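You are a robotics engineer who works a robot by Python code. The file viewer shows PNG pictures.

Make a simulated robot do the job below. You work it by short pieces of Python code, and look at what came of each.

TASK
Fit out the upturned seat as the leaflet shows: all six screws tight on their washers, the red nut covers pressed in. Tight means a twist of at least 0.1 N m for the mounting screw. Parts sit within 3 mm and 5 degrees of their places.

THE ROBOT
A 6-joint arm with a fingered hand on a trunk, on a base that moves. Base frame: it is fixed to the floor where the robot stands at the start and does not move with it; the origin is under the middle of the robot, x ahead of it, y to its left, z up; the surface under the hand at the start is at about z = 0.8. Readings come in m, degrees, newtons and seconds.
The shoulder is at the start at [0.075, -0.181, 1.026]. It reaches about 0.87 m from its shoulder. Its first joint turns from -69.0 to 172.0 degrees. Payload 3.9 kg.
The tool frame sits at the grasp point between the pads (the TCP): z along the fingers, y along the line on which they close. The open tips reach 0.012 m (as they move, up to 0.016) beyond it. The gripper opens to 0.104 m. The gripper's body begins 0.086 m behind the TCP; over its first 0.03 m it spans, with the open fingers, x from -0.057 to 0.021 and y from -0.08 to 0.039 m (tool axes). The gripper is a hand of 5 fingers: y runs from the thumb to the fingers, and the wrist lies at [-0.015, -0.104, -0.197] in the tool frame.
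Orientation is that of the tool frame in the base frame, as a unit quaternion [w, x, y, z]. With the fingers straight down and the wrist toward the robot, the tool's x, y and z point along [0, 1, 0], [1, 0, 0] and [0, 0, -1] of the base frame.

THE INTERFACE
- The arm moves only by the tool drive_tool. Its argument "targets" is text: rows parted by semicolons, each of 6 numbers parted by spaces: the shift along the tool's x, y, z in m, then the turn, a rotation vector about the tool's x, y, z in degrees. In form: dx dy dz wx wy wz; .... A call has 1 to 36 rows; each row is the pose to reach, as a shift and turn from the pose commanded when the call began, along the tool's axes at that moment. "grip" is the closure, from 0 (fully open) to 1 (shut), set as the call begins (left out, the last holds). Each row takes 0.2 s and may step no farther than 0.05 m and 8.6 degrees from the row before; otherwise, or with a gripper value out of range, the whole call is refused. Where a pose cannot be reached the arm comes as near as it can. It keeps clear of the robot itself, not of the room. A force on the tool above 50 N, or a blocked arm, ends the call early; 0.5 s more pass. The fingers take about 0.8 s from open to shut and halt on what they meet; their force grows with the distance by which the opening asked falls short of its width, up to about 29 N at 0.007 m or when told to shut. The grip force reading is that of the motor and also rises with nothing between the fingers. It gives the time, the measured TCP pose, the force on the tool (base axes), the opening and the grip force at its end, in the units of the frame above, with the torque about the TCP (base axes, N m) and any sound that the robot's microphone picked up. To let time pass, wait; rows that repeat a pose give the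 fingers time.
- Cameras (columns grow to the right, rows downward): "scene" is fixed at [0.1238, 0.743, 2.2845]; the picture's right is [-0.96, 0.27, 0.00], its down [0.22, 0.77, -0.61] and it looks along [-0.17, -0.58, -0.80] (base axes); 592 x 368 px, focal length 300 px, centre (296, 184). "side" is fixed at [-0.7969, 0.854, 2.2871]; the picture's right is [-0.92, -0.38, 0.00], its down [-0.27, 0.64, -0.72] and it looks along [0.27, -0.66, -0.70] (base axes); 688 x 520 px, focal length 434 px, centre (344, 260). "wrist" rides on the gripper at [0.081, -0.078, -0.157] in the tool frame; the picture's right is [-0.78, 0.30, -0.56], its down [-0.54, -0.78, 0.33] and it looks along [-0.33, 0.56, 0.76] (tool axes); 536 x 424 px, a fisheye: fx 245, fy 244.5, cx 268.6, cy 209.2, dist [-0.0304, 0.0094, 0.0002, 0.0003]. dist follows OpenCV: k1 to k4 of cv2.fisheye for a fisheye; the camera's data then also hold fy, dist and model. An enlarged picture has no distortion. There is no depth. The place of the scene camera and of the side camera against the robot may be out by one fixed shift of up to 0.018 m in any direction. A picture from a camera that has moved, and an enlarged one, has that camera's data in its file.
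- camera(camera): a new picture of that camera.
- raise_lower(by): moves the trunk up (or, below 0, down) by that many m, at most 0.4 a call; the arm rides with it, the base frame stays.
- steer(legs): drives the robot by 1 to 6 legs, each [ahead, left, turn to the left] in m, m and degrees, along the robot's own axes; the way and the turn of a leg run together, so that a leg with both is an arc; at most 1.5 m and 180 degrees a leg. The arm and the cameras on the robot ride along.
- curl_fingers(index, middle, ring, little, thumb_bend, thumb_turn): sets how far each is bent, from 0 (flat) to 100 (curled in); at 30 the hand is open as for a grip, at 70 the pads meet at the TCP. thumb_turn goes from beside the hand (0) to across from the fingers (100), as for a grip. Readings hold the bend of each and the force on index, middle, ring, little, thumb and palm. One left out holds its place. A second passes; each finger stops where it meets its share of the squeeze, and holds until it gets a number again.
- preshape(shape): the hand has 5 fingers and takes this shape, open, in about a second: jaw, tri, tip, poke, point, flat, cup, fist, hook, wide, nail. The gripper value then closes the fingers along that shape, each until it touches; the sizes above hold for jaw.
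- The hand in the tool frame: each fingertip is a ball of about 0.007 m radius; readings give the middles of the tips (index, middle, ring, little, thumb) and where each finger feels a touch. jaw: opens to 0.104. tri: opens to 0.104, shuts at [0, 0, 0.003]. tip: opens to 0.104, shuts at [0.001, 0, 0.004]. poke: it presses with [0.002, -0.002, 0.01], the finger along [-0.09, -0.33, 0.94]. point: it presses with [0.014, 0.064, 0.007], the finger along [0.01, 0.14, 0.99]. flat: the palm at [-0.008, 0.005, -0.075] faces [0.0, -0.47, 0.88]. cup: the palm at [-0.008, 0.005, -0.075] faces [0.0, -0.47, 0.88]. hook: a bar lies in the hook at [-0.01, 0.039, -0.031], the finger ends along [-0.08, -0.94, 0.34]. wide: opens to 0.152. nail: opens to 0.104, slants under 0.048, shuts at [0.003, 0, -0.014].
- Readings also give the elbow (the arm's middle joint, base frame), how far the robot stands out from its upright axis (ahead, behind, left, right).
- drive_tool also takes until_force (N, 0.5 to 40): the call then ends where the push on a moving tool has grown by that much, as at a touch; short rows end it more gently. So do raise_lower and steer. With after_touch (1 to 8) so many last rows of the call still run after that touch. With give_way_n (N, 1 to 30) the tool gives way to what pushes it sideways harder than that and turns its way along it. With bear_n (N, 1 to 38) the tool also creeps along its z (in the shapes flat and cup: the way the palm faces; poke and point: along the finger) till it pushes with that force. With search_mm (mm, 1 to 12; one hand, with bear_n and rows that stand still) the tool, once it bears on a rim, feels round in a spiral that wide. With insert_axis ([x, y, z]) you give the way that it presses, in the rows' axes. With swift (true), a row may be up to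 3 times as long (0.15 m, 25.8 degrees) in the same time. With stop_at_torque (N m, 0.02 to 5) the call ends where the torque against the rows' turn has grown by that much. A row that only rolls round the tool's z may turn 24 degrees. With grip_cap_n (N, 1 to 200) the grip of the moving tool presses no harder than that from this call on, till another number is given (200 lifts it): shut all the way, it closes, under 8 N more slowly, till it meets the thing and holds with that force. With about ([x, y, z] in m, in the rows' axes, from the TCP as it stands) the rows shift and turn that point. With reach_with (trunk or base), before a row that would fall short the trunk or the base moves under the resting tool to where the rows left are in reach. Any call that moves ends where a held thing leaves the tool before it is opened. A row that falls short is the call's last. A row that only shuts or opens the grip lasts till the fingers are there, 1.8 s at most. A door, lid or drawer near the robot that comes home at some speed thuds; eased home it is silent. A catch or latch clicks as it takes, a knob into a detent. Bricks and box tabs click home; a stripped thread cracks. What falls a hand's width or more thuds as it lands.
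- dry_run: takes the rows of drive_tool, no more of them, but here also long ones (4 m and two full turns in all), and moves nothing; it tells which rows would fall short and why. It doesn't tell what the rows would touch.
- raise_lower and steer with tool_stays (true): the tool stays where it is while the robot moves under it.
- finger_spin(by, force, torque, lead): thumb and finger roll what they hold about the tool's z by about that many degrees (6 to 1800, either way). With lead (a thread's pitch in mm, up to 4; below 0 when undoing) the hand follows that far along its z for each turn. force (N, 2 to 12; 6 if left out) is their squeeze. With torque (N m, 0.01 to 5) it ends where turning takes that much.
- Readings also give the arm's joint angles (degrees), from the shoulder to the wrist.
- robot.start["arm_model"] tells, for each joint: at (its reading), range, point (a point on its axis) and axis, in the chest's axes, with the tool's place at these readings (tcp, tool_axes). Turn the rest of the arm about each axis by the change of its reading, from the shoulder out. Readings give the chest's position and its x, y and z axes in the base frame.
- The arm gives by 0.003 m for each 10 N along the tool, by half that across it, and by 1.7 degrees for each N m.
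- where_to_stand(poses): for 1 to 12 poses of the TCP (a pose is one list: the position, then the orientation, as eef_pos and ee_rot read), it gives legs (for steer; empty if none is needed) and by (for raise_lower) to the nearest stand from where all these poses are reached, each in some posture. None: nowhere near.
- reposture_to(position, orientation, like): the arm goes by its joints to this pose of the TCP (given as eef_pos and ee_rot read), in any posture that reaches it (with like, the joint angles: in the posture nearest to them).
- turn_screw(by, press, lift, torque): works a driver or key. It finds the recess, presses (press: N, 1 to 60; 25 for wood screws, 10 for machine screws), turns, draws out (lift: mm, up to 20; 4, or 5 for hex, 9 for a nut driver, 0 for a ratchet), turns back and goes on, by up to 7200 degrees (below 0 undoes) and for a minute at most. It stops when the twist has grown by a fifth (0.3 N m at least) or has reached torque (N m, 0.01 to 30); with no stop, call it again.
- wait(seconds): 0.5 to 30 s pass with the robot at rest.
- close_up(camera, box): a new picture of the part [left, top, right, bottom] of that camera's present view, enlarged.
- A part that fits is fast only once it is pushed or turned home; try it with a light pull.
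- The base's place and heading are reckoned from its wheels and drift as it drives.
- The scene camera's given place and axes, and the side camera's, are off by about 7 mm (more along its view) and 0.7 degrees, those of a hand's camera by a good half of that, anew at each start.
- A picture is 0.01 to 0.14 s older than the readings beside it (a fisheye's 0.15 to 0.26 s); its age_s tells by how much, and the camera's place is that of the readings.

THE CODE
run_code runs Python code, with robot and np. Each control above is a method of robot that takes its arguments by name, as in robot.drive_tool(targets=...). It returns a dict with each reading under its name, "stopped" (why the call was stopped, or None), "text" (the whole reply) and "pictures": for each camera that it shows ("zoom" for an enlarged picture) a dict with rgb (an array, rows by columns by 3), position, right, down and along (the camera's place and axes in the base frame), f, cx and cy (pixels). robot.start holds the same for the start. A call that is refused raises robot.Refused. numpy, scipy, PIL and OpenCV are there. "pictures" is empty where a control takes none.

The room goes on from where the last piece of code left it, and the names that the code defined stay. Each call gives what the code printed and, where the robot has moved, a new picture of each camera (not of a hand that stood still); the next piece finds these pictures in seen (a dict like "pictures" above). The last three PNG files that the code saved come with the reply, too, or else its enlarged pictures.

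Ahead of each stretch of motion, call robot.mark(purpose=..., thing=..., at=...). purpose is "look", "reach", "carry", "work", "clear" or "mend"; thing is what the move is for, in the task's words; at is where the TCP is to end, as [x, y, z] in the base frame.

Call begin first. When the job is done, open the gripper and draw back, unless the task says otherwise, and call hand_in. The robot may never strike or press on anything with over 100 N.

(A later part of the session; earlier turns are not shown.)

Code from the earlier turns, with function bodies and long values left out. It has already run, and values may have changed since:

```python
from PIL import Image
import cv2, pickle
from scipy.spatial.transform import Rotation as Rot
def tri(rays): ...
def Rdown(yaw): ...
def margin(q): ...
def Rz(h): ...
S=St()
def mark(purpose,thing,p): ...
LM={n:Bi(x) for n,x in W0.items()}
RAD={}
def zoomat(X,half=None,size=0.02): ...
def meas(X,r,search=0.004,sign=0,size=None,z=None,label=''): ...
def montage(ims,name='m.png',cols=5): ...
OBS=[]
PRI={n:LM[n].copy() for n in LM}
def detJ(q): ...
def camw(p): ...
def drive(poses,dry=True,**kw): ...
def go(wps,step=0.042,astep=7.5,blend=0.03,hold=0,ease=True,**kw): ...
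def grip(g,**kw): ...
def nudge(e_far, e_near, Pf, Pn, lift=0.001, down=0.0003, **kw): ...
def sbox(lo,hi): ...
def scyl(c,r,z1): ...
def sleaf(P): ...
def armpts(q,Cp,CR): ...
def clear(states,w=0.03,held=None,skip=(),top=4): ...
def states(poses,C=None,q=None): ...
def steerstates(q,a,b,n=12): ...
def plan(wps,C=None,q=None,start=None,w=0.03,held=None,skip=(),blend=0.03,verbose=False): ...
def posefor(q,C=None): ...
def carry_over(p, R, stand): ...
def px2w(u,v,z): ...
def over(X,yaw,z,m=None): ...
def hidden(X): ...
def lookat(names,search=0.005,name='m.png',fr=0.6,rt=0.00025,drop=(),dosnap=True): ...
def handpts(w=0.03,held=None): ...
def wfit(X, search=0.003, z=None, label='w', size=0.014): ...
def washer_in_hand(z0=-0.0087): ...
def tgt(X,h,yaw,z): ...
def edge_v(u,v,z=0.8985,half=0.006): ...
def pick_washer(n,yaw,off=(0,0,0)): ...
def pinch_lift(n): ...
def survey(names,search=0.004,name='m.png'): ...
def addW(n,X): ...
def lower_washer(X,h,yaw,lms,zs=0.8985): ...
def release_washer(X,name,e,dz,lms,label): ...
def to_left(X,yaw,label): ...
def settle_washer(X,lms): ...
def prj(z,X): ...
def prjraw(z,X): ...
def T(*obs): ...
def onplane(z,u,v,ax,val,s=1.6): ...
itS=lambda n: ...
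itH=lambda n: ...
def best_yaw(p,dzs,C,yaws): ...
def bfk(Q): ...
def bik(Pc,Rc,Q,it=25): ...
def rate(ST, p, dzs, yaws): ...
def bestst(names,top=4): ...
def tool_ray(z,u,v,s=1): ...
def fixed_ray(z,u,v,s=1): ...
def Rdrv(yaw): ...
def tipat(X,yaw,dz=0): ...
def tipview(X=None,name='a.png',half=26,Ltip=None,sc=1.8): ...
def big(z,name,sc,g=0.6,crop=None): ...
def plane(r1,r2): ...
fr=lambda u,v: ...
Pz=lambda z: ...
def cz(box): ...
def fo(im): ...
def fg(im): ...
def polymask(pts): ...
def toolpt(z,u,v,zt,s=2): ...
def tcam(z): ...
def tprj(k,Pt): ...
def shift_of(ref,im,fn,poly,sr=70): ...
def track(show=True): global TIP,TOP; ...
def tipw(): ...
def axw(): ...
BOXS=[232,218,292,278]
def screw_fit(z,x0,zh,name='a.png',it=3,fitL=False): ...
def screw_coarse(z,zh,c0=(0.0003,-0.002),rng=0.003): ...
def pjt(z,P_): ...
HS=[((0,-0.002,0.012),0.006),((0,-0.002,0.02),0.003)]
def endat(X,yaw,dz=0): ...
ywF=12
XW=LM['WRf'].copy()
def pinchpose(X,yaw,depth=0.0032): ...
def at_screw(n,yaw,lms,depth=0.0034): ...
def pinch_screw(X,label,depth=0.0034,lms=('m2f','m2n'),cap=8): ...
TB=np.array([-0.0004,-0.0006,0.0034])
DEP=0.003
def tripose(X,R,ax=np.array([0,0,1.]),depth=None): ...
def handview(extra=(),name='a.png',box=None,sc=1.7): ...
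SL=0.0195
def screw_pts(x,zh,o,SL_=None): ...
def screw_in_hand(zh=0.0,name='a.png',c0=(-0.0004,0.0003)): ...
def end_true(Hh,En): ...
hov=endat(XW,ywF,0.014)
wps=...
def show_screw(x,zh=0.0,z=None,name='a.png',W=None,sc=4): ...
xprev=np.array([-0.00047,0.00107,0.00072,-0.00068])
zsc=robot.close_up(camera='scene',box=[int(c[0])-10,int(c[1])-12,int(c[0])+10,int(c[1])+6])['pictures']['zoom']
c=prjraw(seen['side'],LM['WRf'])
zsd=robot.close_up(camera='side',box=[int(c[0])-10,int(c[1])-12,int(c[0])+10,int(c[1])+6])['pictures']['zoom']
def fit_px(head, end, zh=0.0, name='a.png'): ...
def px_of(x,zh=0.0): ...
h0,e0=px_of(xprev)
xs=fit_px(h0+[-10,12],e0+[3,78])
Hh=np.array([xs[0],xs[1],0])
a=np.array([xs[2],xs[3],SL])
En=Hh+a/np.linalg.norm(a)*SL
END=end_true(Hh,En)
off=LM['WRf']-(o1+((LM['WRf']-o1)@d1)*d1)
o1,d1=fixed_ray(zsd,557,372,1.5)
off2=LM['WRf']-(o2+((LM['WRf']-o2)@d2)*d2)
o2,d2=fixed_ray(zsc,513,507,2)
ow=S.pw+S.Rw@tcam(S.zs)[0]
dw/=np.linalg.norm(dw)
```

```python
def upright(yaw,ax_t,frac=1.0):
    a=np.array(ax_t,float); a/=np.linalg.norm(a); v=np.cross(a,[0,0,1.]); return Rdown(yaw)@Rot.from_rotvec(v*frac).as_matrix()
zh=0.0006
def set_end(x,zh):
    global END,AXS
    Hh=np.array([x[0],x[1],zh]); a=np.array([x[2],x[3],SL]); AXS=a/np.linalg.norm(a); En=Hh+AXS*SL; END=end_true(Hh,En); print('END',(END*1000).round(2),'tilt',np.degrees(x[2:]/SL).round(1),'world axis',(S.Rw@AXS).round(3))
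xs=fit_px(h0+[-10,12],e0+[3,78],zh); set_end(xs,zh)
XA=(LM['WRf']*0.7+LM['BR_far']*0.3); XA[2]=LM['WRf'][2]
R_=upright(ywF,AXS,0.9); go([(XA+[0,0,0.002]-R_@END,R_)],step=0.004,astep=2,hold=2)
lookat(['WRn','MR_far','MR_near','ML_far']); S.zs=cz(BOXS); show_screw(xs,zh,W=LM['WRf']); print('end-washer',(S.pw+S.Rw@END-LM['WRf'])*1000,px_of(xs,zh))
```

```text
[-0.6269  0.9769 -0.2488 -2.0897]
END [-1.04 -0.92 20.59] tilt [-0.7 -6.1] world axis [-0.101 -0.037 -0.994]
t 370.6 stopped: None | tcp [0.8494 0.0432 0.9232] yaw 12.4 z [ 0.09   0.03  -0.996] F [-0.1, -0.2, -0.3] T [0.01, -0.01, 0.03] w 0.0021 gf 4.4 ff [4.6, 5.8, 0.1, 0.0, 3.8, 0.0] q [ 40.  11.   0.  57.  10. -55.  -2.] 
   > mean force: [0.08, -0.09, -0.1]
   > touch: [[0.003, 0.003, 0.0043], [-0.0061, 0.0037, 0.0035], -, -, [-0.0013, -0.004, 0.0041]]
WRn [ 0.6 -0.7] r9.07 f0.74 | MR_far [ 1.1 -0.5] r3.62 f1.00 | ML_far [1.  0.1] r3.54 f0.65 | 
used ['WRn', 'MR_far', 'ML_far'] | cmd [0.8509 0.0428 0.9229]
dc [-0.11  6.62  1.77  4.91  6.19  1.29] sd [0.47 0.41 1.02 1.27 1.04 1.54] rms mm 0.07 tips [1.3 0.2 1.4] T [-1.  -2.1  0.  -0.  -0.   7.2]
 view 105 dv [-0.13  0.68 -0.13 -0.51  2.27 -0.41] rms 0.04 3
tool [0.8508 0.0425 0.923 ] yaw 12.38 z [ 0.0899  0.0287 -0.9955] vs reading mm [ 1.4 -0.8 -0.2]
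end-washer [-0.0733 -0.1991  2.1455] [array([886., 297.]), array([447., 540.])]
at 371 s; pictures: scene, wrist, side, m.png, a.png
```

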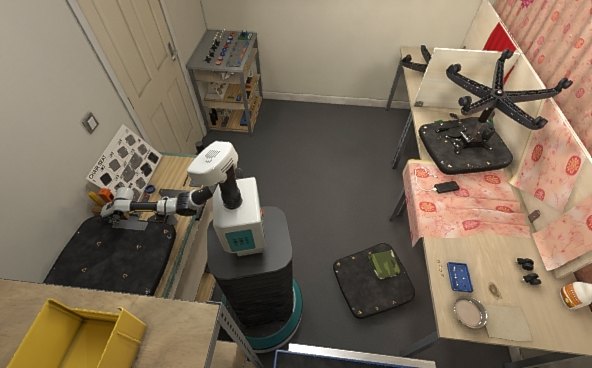

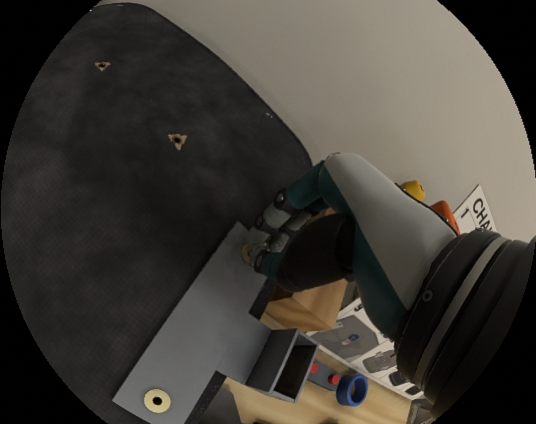

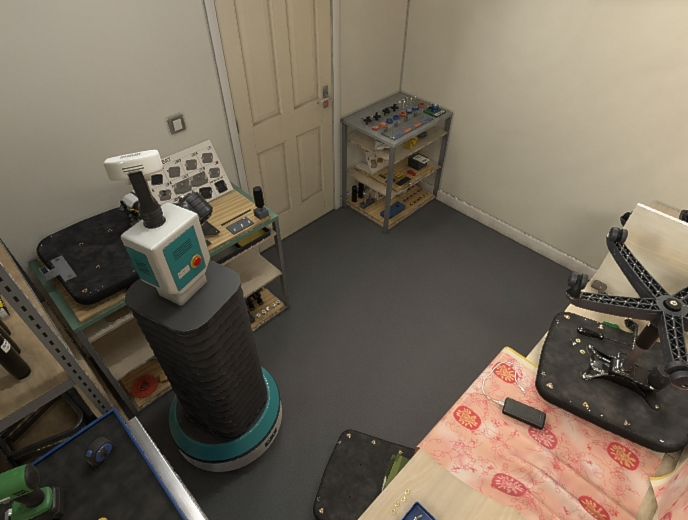

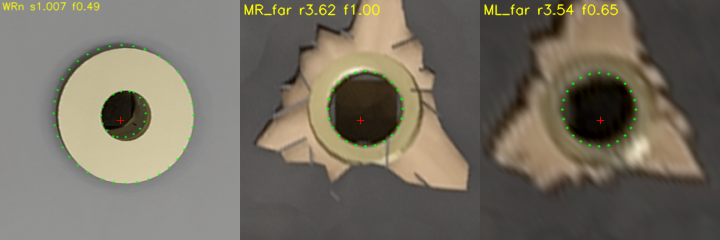

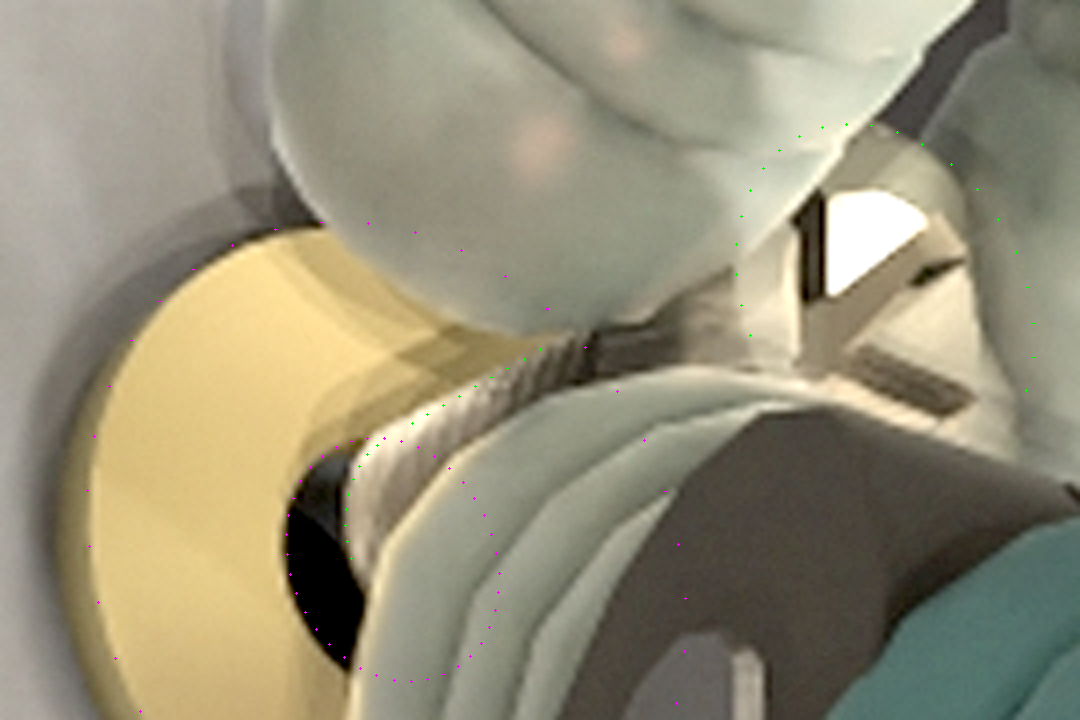

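```python
def insert(XA,XN,depth=0.0095,uf=2.0):
    R0=S.Rw; ps=[]
    for dz in np.arange(0.001,-depth,-0.0012):
        t=np.clip((-dz-0.001)/0.004,0,1); P_=XA*(1-t)+XN*t; P_[2]=XA[2]+dz; ps.append((P_-R0@END,R0))
    return drive(ps,until_force=uf)
XN=LM['BR_far'].copy(); insert(XA,XN)
lookat(['WRn','MR_far','MR_near','ML_far']); S.zs=cz(BOXS); show_screw(xs,zh,W=LM['WRf']); print('end-nut',(S.pw+S.Rw@END-XN)*1000)
c=prjraw(seen['scene'],LM['WRf']); zsc=robot.close_up(camera='scene',box=[int(c[0])-10,int(c[1])-12,int(c[0])+10,int(c[1])+6])['pictures']['zoom']; big(zsc,'b.png',1.5)
```

```text
t 372.8 stopped: None | tcp [0.8515 0.0432 0.9132] yaw 12.4 z [ 0.09   0.03  -0.996] F [-0.4, 0.5, -0.5] T [0.0, 0.01, -0.01] w 0.0021 gf 5.2 ff [4.7, 5.8, 0.0, 0.1, 3.7, 0.1] q [ 40.  10.   0.  55.  10. -54.  -2.] 
   > touch: [[0.0047, 0.0031, 0.0045], [-0.0058, 0.0043, 0.0043], -, -, [-0.0013, -0.0048, 0.0035]]
WRn [ 1.2 -0.2] r8.98 f0.72 | MR_far [-0.3 -1.8] r3.56 f1.00 | ML_far [-0.2 -3.3] r3.47 f0.72 | 
used ['WRn', 'MR_far', 'ML_far'] | cmd [0.8513 0.043  0.9123]
dc [-0.14  6.58  1.8   4.77  6.31  1.51] sd [0.47 0.4  1.01 1.25 1.03 1.51] rms mm 0.07 tips [1.3 0.2 1.4] T [-1.1 -2.2  0.  -0.  -0.   7.4]
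 view 106 dv [-0.7   0.61  1.59  0.79  0.67  1.62] rms 0.02 3
tool [0.8512 0.0432 0.9145] yaw 12.39 z [ 0.0901  0.0294 -0.9955] vs reading mm [-0.2 -0.1  1.2]
end-nut [-0.0769  0.1493  0.0629]
at 373 s; pictures: scene, wrist, side, m.png, a.png, b.png
```

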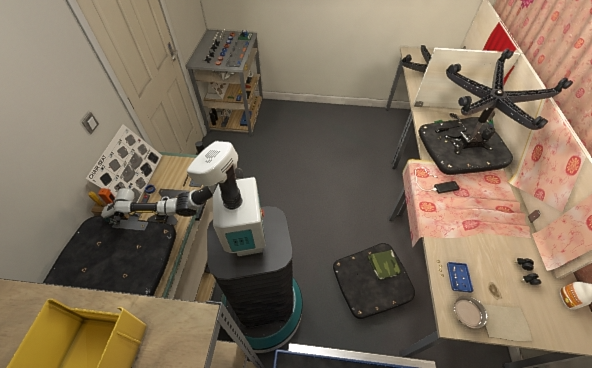

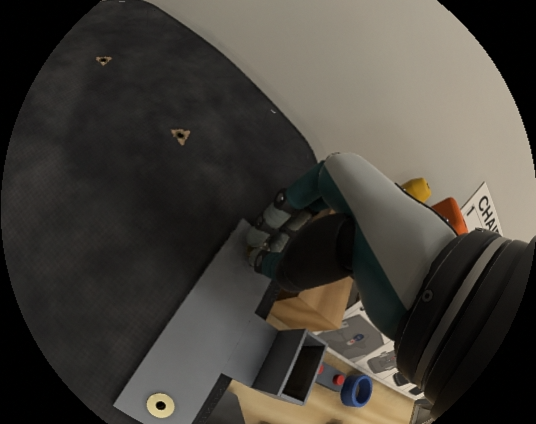

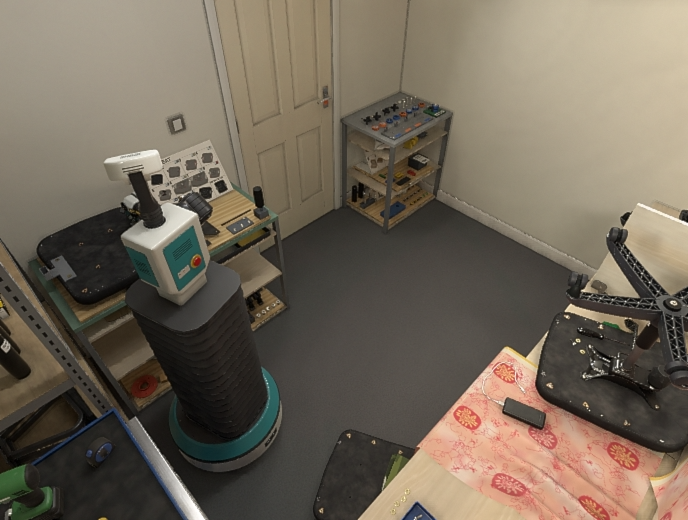

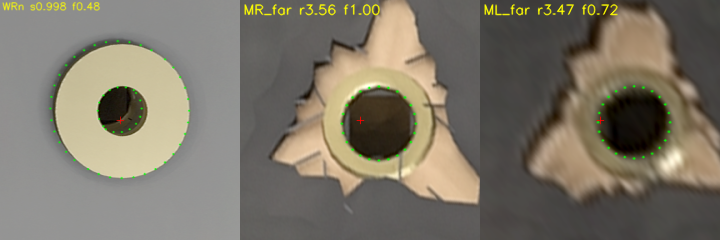

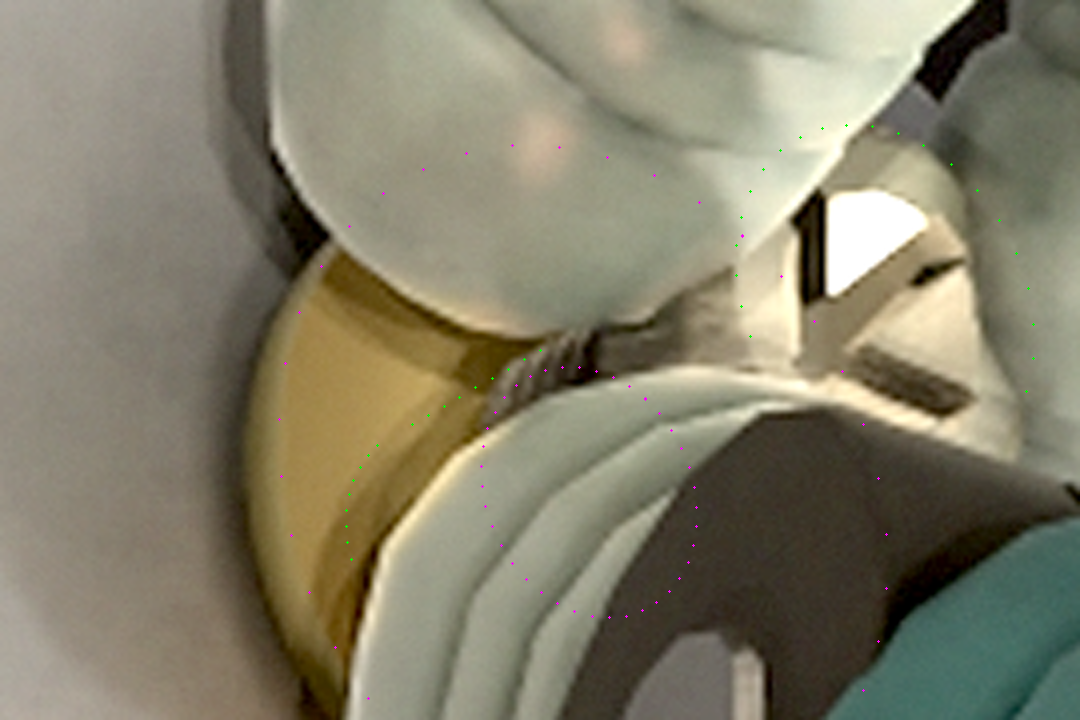

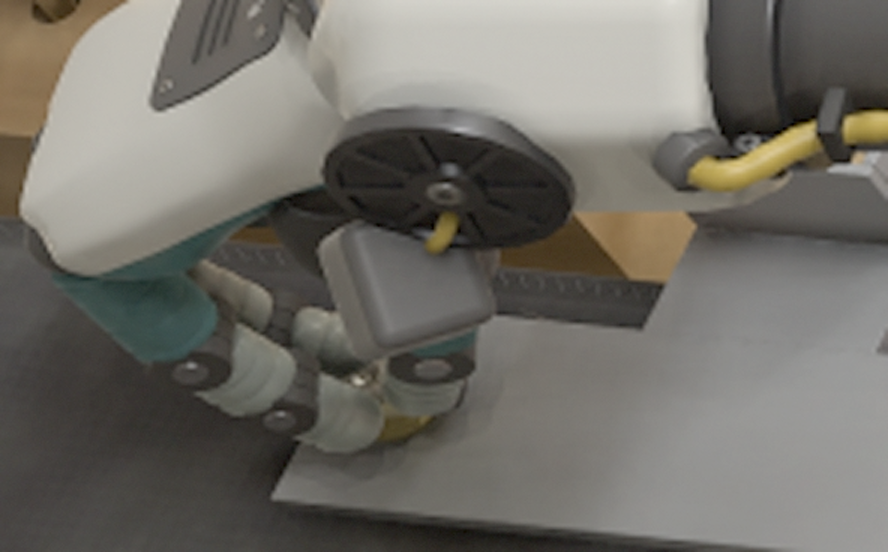

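```python
def twist(XN,ang,n=7,pre=4,bear=2.5,**kw):
    p0,R0=S.pw.copy(),S.Rw.copy(); c=np.array([XN[0],XN[1],p0[2]])
    ps=[(p0,R0)]*pre+[(c+Rz(a)@(p0-c),Rz(a)@R0) for a in np.linspace(0,ang,n+1)[1:]]; ps+=[ps[-1]]*2
    return drive(ps,bear_n=bear,**kw)
p0,R0=S.pw.copy(),S.Rw.copy(); c=np.array([XN[0],XN[1],p0[2]])
st=states([(c+Rz(a)@(p0-c),Rz(a)@R0) for a in(0,-15,-30,-42)]); print(clear(st,0.004,skip=('seat',)),[ (round(margin(s[2])),round(detJ(s[2]))) for s in st])
mark('work','second screw',S.pw)
twist(XN,-42)
lookat(['WRn','MR_far','MR_near','ML_far','w5']); S.zs=cz(BOXS); show_screw(xs,zh,W=LM['WRf']); print('end-nut',(S.pw+S.Rw@END-XN)*1000)
```

```text
driver 0.022(hand6@0), tubeR 0.035(hand6@3), block 0.051(tip@3), table 0.088(tip@0) [(34, -28), (30, -28), (27, -28), (25, -27)]
t 375.6 stopped: None | tcp [0.8502 0.0443 0.9114] yaw -29.7 z [ 0.081 -0.035 -0.996] F [-0.6, 1.0, 2.2] T [-0.01, 0.0, 0.02] w 0.003 gf 5.0 ff [5.0, 4.7, 0.0, 0.1, 6.0, 0.1] q [ 46.   2.   0.  40. -32. -57.  57.] 
   > mean force: [-0.85, 0.2, 2.34]
   > touch: [[0.0044, 0.0023, 0.0031], [-0.005, 0.0058, 0.0044], -, -, [-0.0014, -0.0062, 0.0068]]
WRn [3.  0.9] r9.08 f0.92 | MR_far [ 1.8 -0.1] r3.56 f1.00 | 
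used ['WRn', 'MR_far'] | cmd [0.8502 0.0443 0.9114]
dc [-0.14  6.55  1.86  4.49  6.51  1.85] sd [0.47 0.4  1.   1.23 1.02 1.48] rms mm 0.07 tips [1.3 0.2 1.4] T [-1.1 -2.3  0.  -0.  -0.   7.7]
 view 107 dv [-1.52  0.15  0.9  -0.65  2.46  0.16] rms 0.00 2
tool [0.852  0.0437 0.9108] yaw -29.75 z [ 0.0831 -0.0345 -0.9959] vs reading mm [ 1.7 -0.6 -0.6]
end-nut [-0.1244  0.1566 -3.6457]
at 376 s; pictures: scene, wrist, side, m.png, a.png
```

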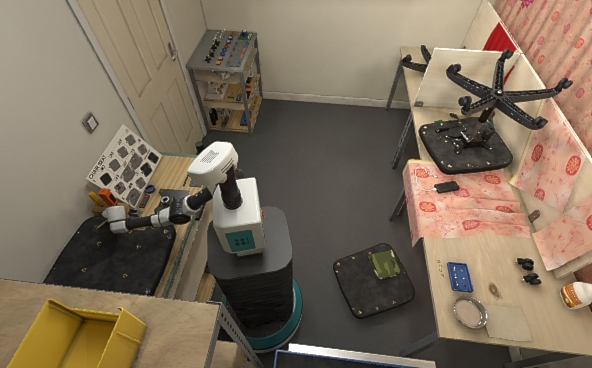

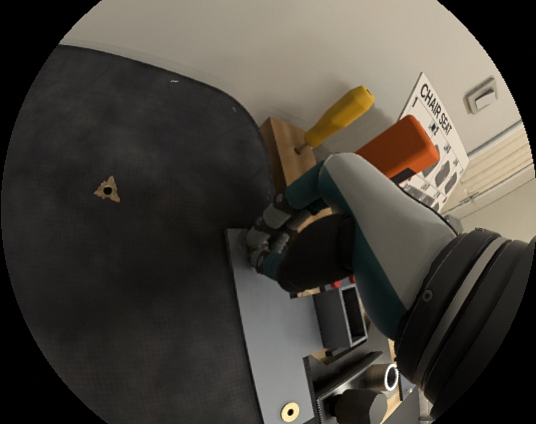

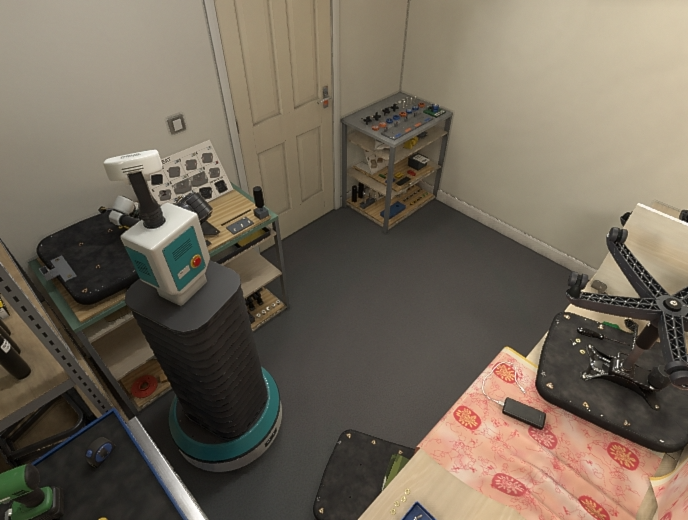

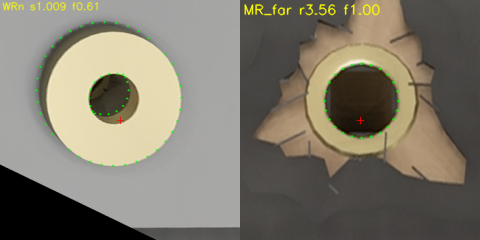

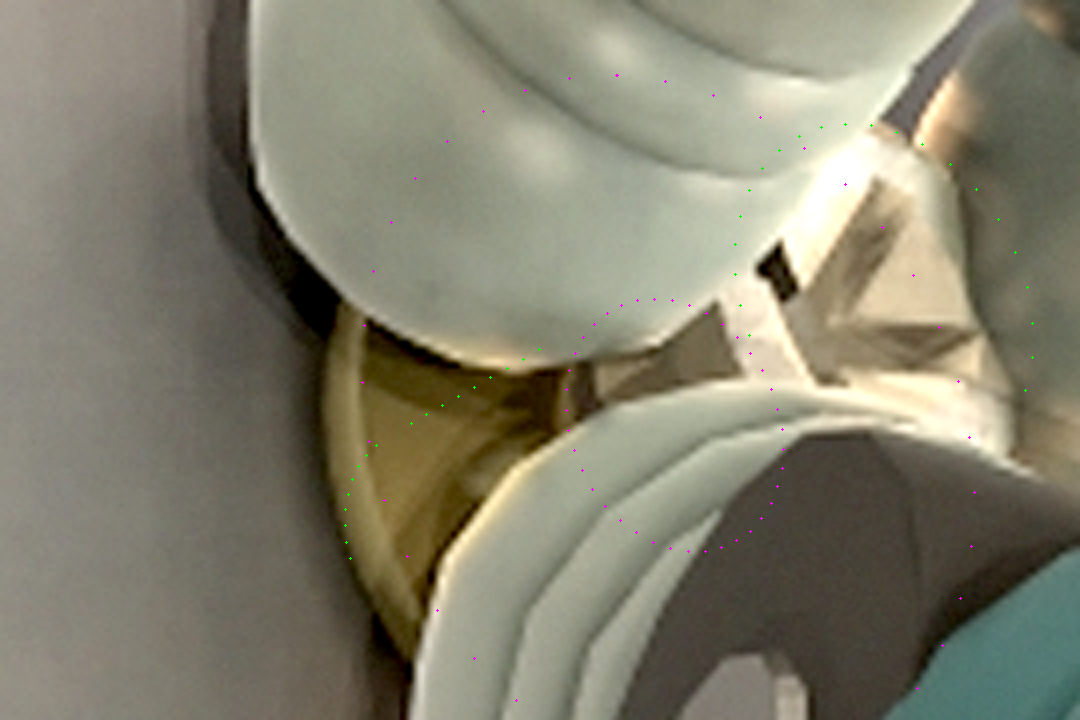

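```python
mark('clear','second screw',S.pw+[0,0,0.035])
p0=S.pw.copy(); R0=S.Rw
drive([(p0+[0,0,0.0008],R0)],dry=False,grip=0.80)
drive([(p0+[0,0,z],R0) for z in(0.004,0.014,0.028,0.036,0.036,0.036)],dry=False)
lookat(['WRn','MR_far','MR_near','ML_far','w5'])
def headpos(nut,name='a.png'):
    z=zoomat(LM[nut]+[0,0,0.012],half=14); big(z,name,1.5,0.7); S.zh=z
    m=meas(LM[nut]+[0,0,0.017],0.0043,0.004); o=camw(z)[0]; d=(m['Y']-o)/(m['Y']-o)[2]
    # nearest point of that ray to the nut's axis
    t=-(d[:2]@(m['Y']-LM[nut])[:2])/(d[:2]@d[:2]); Y=m['Y']+d*t; print('head on axis: z %.4f side miss mm'%Y[2],((Y-LM[nut])[:2]*1000).round(2),'fit',round(m['fr'],2),'r',round(m['r']*1000,2)); return Y,m
Y,m=headpos('BR_far'); montage([m['im']],'b.png')
```

```text
t 377.0 stopped: None | tcp [0.8507 0.0435 0.9128] yaw -29.6 z [ 0.083 -0.036 -0.996] F [0.3, -1.0, 5.5] T [0.12, 0.08, -0.02] w 0.0263 gf 0.1 ff [0.0, 0.1, 0.0, 0.1, 5.0, 0.0] q [ 46.   2.   0.  40. -32. -57.  56.] 
   > touch: [-, -, -, -, [0.0046, -0.0255, 0.012]]
t 378.4 stopped: None | tcp [0.8507 0.0443 0.9464] yaw -29.7 z [ 0.083 -0.034 -0.996] F [-0.3, 0.0, -0.7] T [0.0, -0.01, -0.02] w 0.0226 gf 0.1 ff [0.1, 0.1, 0.0, 0.0, 0.0, 0.0] q [ 46.   2.   0.  47. -30. -63.  52.] 
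   > mean force: [-0.18, 0.5, -0.14]
WRn [0.1 0.1] r8.98 f0.61 | MR_far [-0.2 -0.1] r3.57 f1.00 | 
used ['WRn', 'MR_far'] | cmd [0.852  0.0437 0.9468]
dc [-0.14  6.55  1.86  4.49  6.51  1.84] sd [0.47 0.4  1.   1.21 1.01 1.45] rms mm 0.07 tips [1.3 0.2 1.4] T [-1.1 -2.3  0.  -0.  -0.1  7.6]
 view 108 dv [ 0.07  0.06  0.29 -0.03 -0.1  -0.11] rms 0.00 2
tool [0.852  0.0437 0.9454] yaw -29.76 z [ 0.0827 -0.0347 -0.996 ] vs reading mm [ 1.3 -0.6 -1. ]
head on axis: z 0.9090 side miss mm [-0.19 -0.08] fit 0.99 r 4.3
at 378 s; pictures: scene, wrist, side, m.png, a.png, b.png
```

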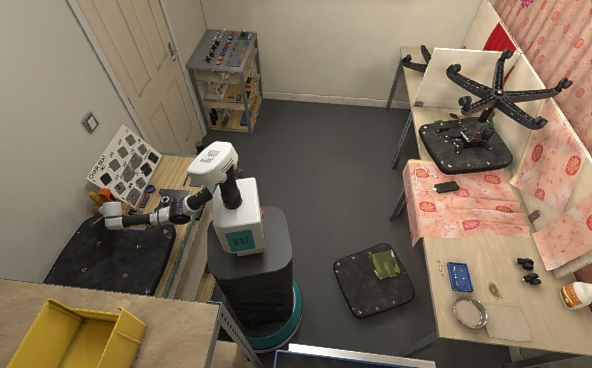

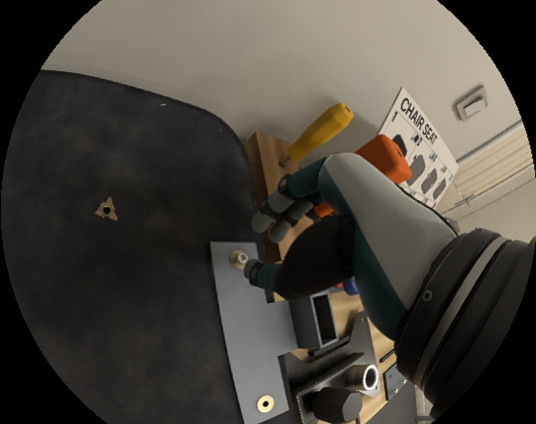

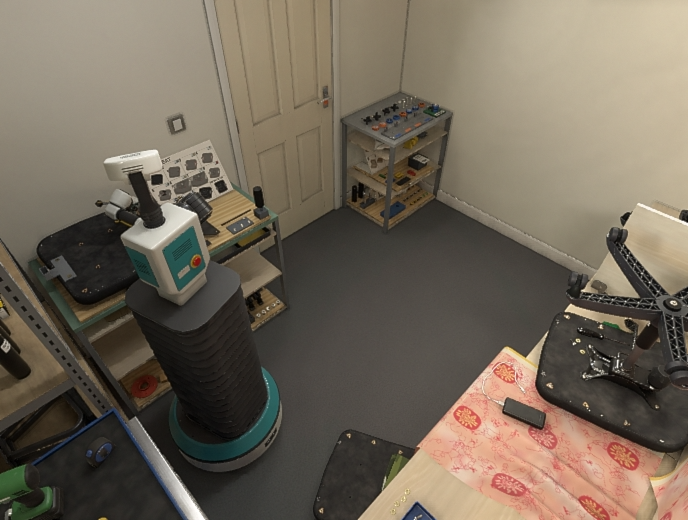

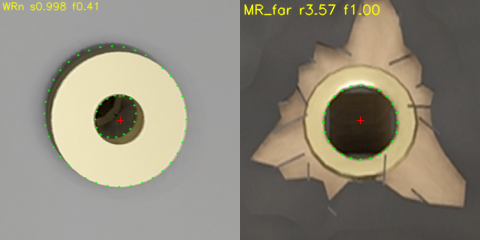

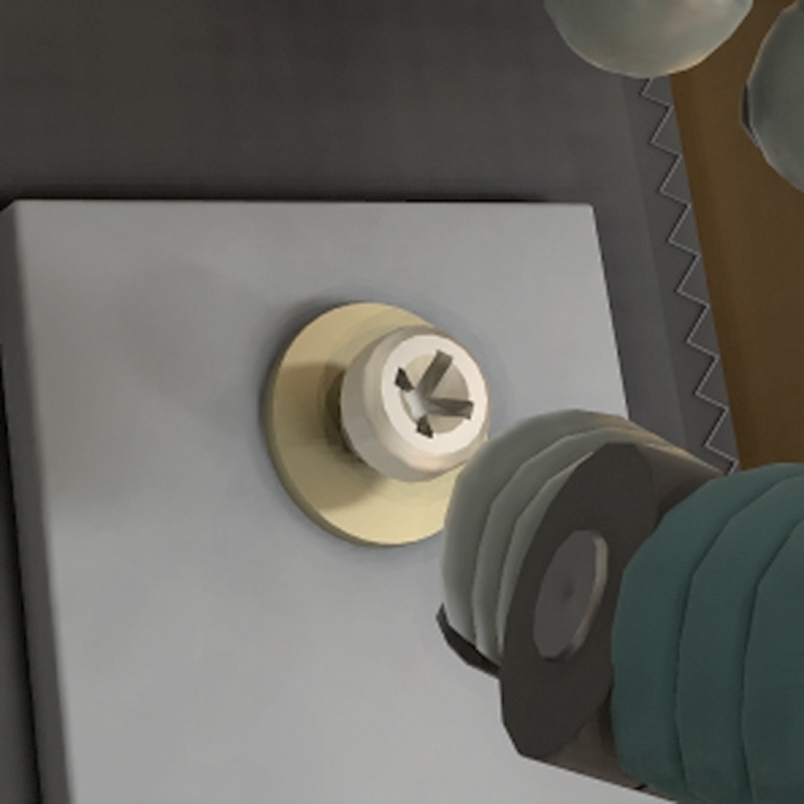

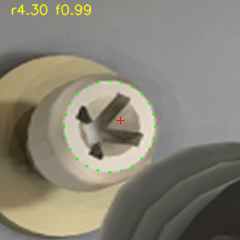

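```python
RAD.pop('WRf'); LM['HRf']=np.array([*LM['BR_far'][:2],0.9090]); PRI['HRf']=LM['HRf'].copy(); RAD['HRf']=0.0043
yw3=-80; hov=tripose(LM['s4'],yw3,depth=-0.022)
wps=[(S.pw+[-0.03,-0.01,0.035],-32),((0.735,-0.08,0.99),-45),((0.67,-0.25,0.96),-70),(hov[0]+[0.015,0.005,0.03],yw3),hov]; print(plan(wps+[tripose(LM['s4'],yw3)],w=0.012,blend=0.05))
mark('reach','third screw',tripose(LM['s4'],yw3)[0])
go(wps,blend=0.05,hold=2)
lookat(['s3','s4','s5','s6','m2f','m2n'],search=0.005)
```

```text
n 16 margin 18 err 0.0001 elbow_z 1.06 maxdq 11 det -40..-13 q [-19.  47.   0.  92.   9. -81. 107.]
    table 0.009(tip@15), driver 0.040(hand7@1), tubeR 0.043(tip@1), seat 0.053(tip@0)
t 382.6 stopped: None | tcp [ 0.5383 -0.3175  0.8621] yaw -80.2 z [ 0.004 -0.001 -1.   ] F [-0.6, 0.6, -0.4] T [0.03, -0.01, 0.0] w 0.0225 gf 0.0 ff [0.0, 0.0, 0.0, 0.0, 0.1, 0.0] q [-23.  53.   0.  99.  14. -85. 112.] 
   > mean force: [0.23, -0.18, -0.27]
s3 [-1.1  4.8] r4.05 f0.49 | s4 [1.  1.8] r4.31 f0.58 | m2f [ 0.8 -0.1] r3.62 f0.97 | m2n [1.3 1.2] r3.50 f0.99 | 
used ['m2f', 'm2n'] | cmd [ 0.5396 -0.3177  0.8599]
dc [-0.15  6.56  1.97  4.51  6.51  1.83] sd [0.47 0.4  1.   1.21 1.   1.44] rms mm 0.07 tips [1.4 0.2 1.4] T [-1.1 -2.5  0.  -0.  -0.1  8. ]
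 view 109 dv [-1.1  -0.79  0.76 -1.09  1.32  8.18] rms 0.02 2
tool [ 0.5386 -0.3183  0.861 ] yaw -79.73 z [ 0.0022 -0.0017 -1.    ] vs reading mm [ 0.2 -0.7 -1.1]
at 383 s; pictures: scene, wrist, side, m.png
```

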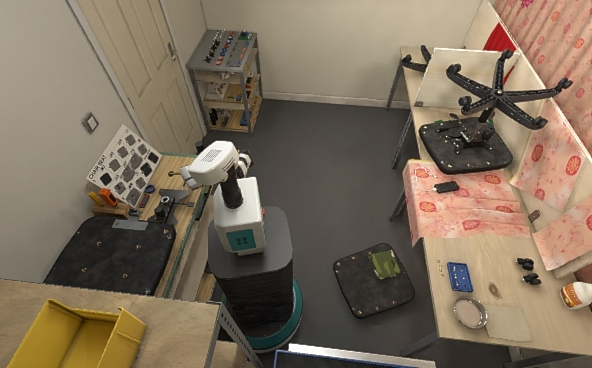

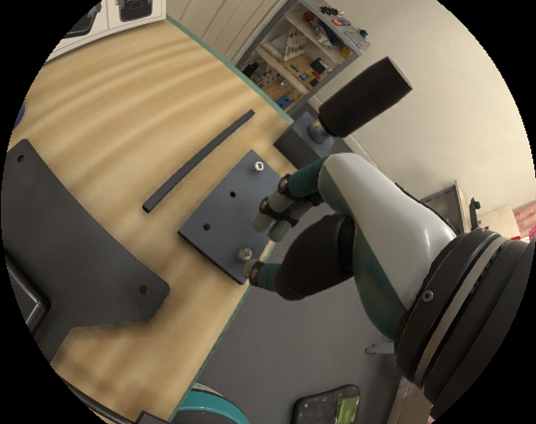

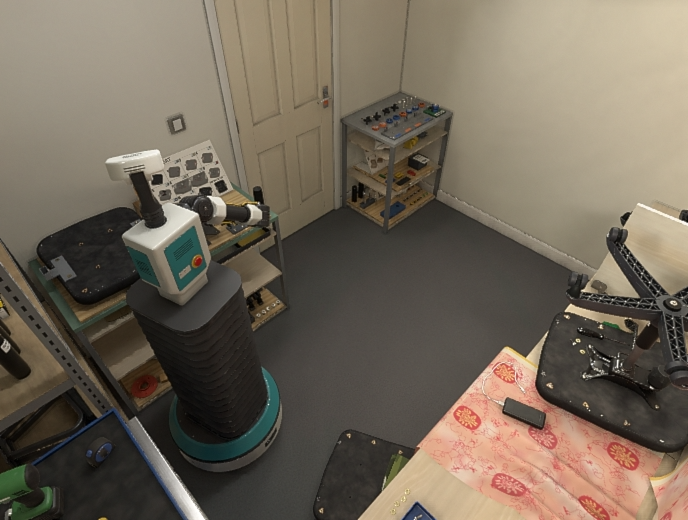

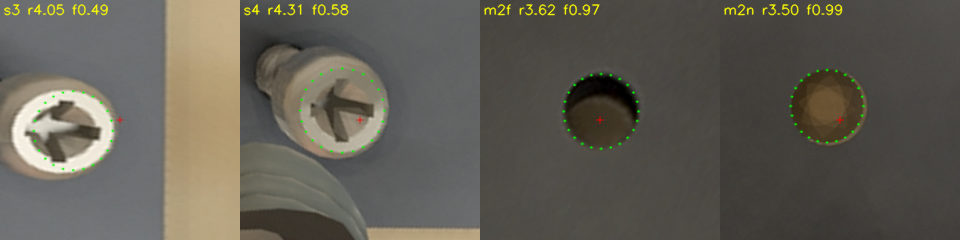

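```python
OBS[:]=[o for o in OBS if not(o[0]=='m2n' and o[1] in(99,100,101,103,109))]
for k,n in(('p1','s1'),('p2','s2')): LM[k]=np.array([*LM[n][:2],0.8209]); PRI[k]=LM[k].copy(); RAD[k]=0.00335
RAD.pop('s3'); lookat(['p1','p2','m2f','s4'],dosnap=False,fr=0.55)
def tri_pick(n,yaw,label,lms,cap=4,X=None):
    RAD.pop(n,None); X=LM[n].copy() if X is None else X
    go([tripose(X,yaw)],step=0.014,hold=2)
    lookat(lms); hd=S.Rw.T@(X-S.pw); print('head in tool',hd*1000,'want',(TB-[0,0,DEP])*1000); handview([hd],name='c.png',sc=1.2)
    p=X-[0,0,DEP]-S.Rw@TB
    if np.linalg.norm(p-S.pw)>0.0009: drive([(p,S.Rw)]*2,dry=False)
    r=grip(1.0,grip_cap_n=cap); print(r['fingertips']); ff=r['finger forces']
    if min(ff[0],ff[1],ff[4])<0.8: print('not all three touch'); S.zs=cz(BOXS); show_screw(np.zeros(4)); return False
    mark('carry',label,S.pw+[0,0,0.026]); p0=S.pw.copy(); R0=S.Rw
    drive([(p0+[0,0,z],R0) for z in(0.002,0.005,0.010,0.017,0.023,0.026,0.026,0.026)],dry=False)
    lookat(lms); S.zs=cz(BOXS); show_screw(xprev); return True
tri_pick('s4',yw3,'third screw',['p1','p2','m2f'])
```

```text
p1 [-0.2 -0.9] r3.36 f0.94 | p2 [-0.1 -1.1] r3.31 f1.00 | m2f [0. 0.] r3.62 f1.00 | s4 [ 0.  -0.3] r4.35 f0.68 | 
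used ['p1', 'p2', 'm2f', 's4'] | cmd [ 0.5386 -0.3183  0.861 ]
dc [-0.11  6.56  1.81  4.71  6.39  1.62] sd [0.47 0.4  1.01 1.22 1.03 1.46] rms mm 0.07 tips [1.3 0.3 1.4] T [-1.2 -2.7  0.  -0.  -0.1  8.2]
 view 109 dv [-0.65 -0.48  0.68 -1.61  2.78  6.01] rms 0.01 5
tool [ 0.5385 -0.3179  0.861 ] yaw -79.84 z [ 0.0008 -0.0023 -1.    ] vs reading mm [ 0.3 -0.3 -1.1]
t 383.8 stopped: None | tcp [ 0.5405 -0.3155  0.8359] yaw -80.1 z [ 0.004 -0.001 -1.   ] F [-0.2, 0.2, -0.1] T [0.01, 0.02, -0.01] w 0.0225 gf 0.0 ff [0.0, 0.1, 0.0, 0.1, 0.0, 0.0] q [-19.  46.   0.  93.   9. -82. 108.] 
   > mean force: [-0.05, -0.24, 0.13]
p1 [-0.1 -0.6] r3.35 f0.92 | p2 [-0.1 -0.7] r3.31 f1.00 | 
used ['p1', 'p2'] | cmd [ 0.5396 -0.3177  0.8349]
dc [-0.1   6.57  1.79  4.74  6.38  1.59] sd [0.47 0.4  1.01 1.22 1.03 1.45] rms mm 0.07 tips [1.3 0.3 1.4] T [-1.2 -2.7  0.  -0.  -0.1  8.2]
 view 110 dv [ 0.02  0.31 -0.1   0.39 -0.04  0.3 ] rms 0.00 2
tool [ 0.5413 -0.318   0.8346] yaw -80.25 z [ 0.0038 -0.0012 -1.    ] vs reading mm [ 0.8 -2.6 -1.3]
head in tool [-2.032  -1.2313  0.0869] want [-0.4 -0.6  0.4]
t 384.5 stopped: None | tcp [ 0.5355 -0.3176  0.8355] yaw -80.2 z [ 0.006 -0.    -1.   ] F [0.5, 0.4, 0.4] T [-0.01, 0.02, -0.01] w 0.0225 gf 0.0 ff [0.0, 0.0, 0.0, 0.1, 0.1, 0.0] q [-20.  47.   0.  94.   9. -82. 108.] 
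t 385.5 stopped: None | tcp [ 0.5383 -0.3165  0.8362] yaw -80.1 z [ 0.007 -0.002 -1.   ] F [0.2, 0.3, 1.8] T [-0.03, 0.02, 0.01] w 0.0 gf 3.8 ff [1.9, 3.3, 0.0, 0.0, 3.1, 0.0] q [-20.  47.   0.  94.   9. -82. 108.] 
   > mean force: [0.17, -0.29, 0.6]
   > touch: [[0.0039, 0.0039, 0.0056], [-0.0066, 0.0044, 0.0082], -, -, [0.0, -0.0052, 0.0049]]
[[0.009, 0.0056, 0.0048], [-0.0082, 0.0067, 0.0052], [-0.0249, -0.0067, -0.0551], [-0.0361, -0.0081, -0.0617], [0.0003, -0.0108, 0.004]]
t 387.2 stopped: None | tcp [ 0.5383 -0.3171  0.8617] yaw -80.2 z [ 0.004 -0.001 -1.   ] F [-0.4, 0.1, -0.8] T [0.0, -0.02, 0.01] w 0.0 gf 3.6 ff [3.6, 4.1, 0.0, 0.1, 5.0, 0.0] q [-23.  53.   0.  99.  14. -85. 112.] 
   > mean force: [-0.04, -0.39, 0.17]
   > touch: [[0.0056, 0.0028, 0.0032], [-0.0042, 0.0039, 0.0036], -, -, [0.0004, -0.0039, 0.0041]]
p1 [-1.   0.4] r3.30 f0.92 | p2 [-1.   0.6] r3.28 f1.00 | m2f [-1.4  0.3] r3.63 f1.00 | 
used ['p1', 'p2', 'm2f'] | cmd [ 0.5396 -0.3177  0.8609]
dc [-0.1   6.56  1.77  4.71  6.37  1.64] sd [0.47 0.4  1.   1.21 1.03 1.45] rms mm 0.07 tips [1.3 0.3 1.4] T [-1.2 -2.7  0.  -0.  -0.1  8.2]
 view 111 dv [ 0.78 -0.09  0.32 -0.67 -1.18 -0.24] rms 0.01 3
tool [ 0.5394 -0.3179  0.8601] yaw -80.29 z [ 0.0052 -0.0021 -1.    ] vs reading mm [ 1.  -0.8 -1.6]
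at 387 s; pictures: scene, wrist, side, c.png, m.png, a.png
```

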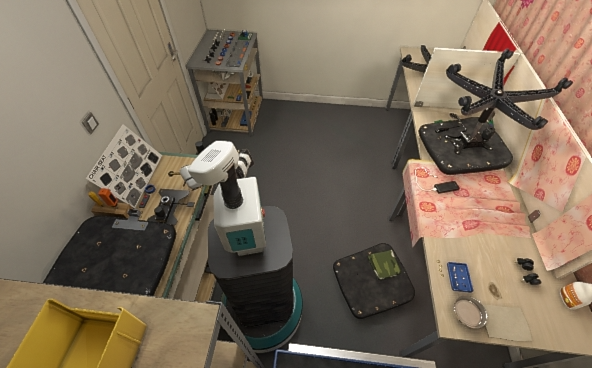

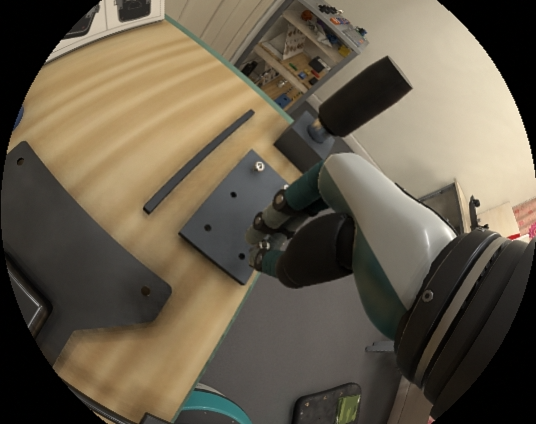

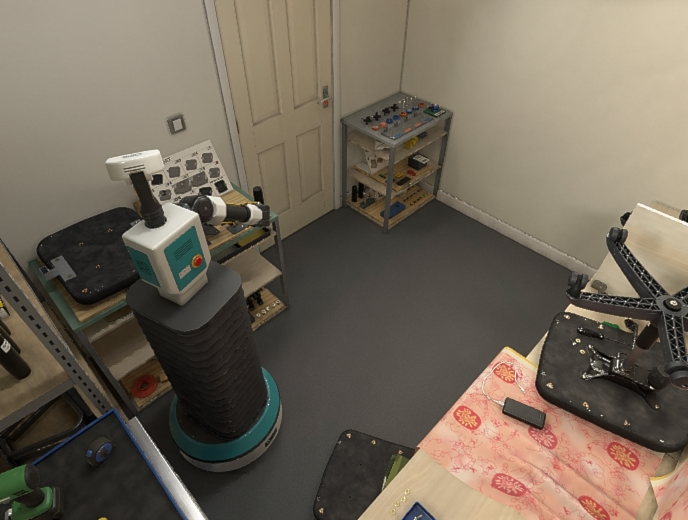

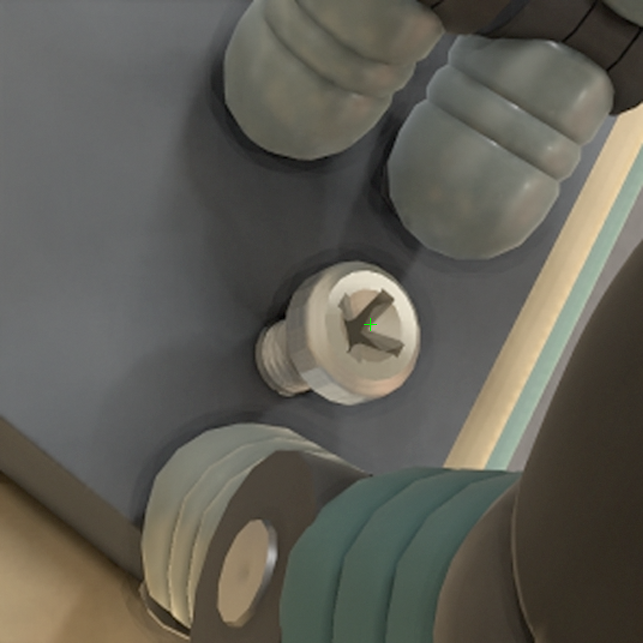

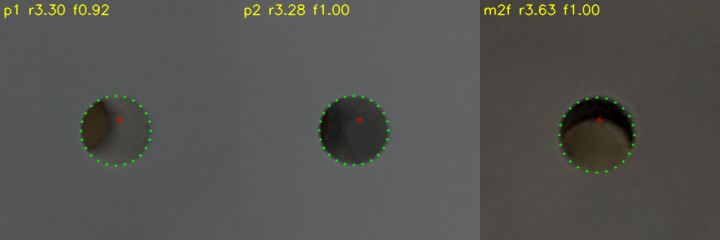

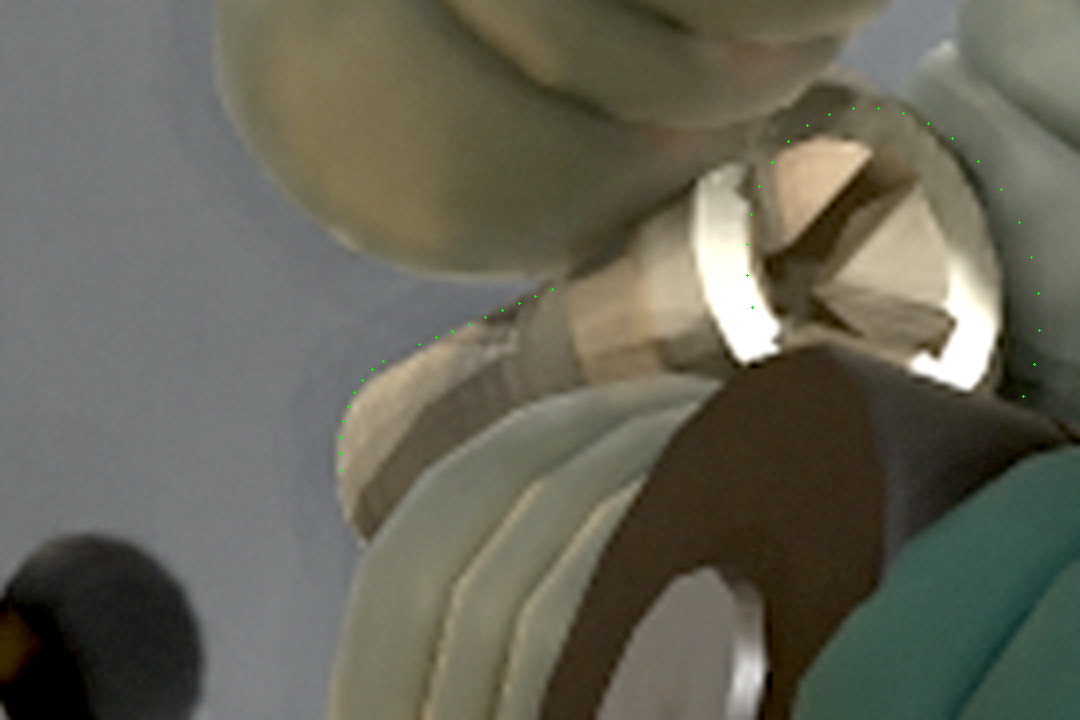

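```python
zh=0.0003; xs=fit_px((848,257),(438,465),zh); set_end(xs,zh)
ywN=15; XW=LM['WRn'].copy(); print(XW,LM['BR_near']); hov=endat(XW,ywN,0.011)
wps=[(S.pw+[0.05,0.01,0.055],-72),((0.70,-0.24,0.955),-55),((0.72,-0.07,0.98),-15),(hov[0]+[0.002,-0.008,0.025],ywN-3),hov]; print(plan(wps,w=0.004,held=HS,blend=0.05))
mark('carry','third screw',endat(XW,ywN,-0.008)[0])
go(wps,blend=0.05,step=0.028,astep=5.5,hold=2); print(S.r['fingertips'])
lookat(['HRf','MR_far','MR_near','ML_near','CR'],search=0.005); S.zs=cz(BOXS); show_screw(xs,zh,W=LM['WRn']); print(px_of(xs,zh))
```

```text
[ 0.7921  1.2144 -0.6498 -0.6981]
END [-0.02  0.7  20.38] tilt [-1.9 -2.1] world axis [-0.034  0.028 -0.999]
[0.7111 0.0423 0.9001] [0.7116 0.0426 0.8938]
n 16 margin 27 err 0.0001 elbow_z 1.03 maxdq 11 det -31..-13 q [ 18.  11.   0.  96.   9. -77.   3.]
    seat 0.015(held@15), tubeR 0.035(tip@13), table 0.036(held@0), knob 0.038(held@11)
t 392.9 stopped: None | tcp [0.7097 0.0443 0.933 ] yaw 15.1 z [-0.003 -0.003 -1.   ] F [0.7, 0.1, -0.3] T [-0.01, 0.03, -0.01] w 0.0 gf 4.0 ff [4.7, 5.2, 0.0, 0.0, 5.6, 0.1] q [ 18.  11.   0.  97.   9. -78.   3.] 
   > mean force: [0.36, 0.28, -0.2]
   > touch: [[0.0066, 0.0039, 0.0043], [-0.0046, 0.0046, 0.0043], -, -, [0.0009, -0.0034, 0.004]]
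[[0.0098, 0.006, 0.0045], [-0.0077, 0.0059, 0.0056], [-0.0252, -0.0055, -0.0628], [-0.0375, -0.0064, -0.0674], [0.0008, -0.0087, 0.0034]]
MR_far [-1.3  0.3] r3.59 f0.99 | MR_near [-0.9  0.4] r3.59 f0.97 | ML_near [-0.9  0.5] r3.52 f0.68 | CR [-1.   0.2] r3.72 f0.79 | 
used ['MR_far', 'MR_near', 'ML_near', 'CR'] | cmd [0.7105 0.0421 0.9315]
dc [-0.1   6.58  1.8   4.76  6.39  1.64] sd [0.47 0.4  1.   1.21 1.02 1.44] rms mm 0.07 tips [1.4 0.3 1.3] T [-1.1 -2.6  0.  -0.  -0.1  8.1]
 view 112 dv [ 0.49 -0.34 -0.3   0.21 -1.91 -0.24] rms 0.02 4
tool [0.7112 0.0422 0.9318] yaw 15.06 z [-0.0046  0.0012 -1.    ] vs reading mm [ 1.4 -2.1 -1.2]
[array([847., 257.]), array([438., 465.])]
at 393 s; pictures: scene, wrist, side, m.png, a.png
```

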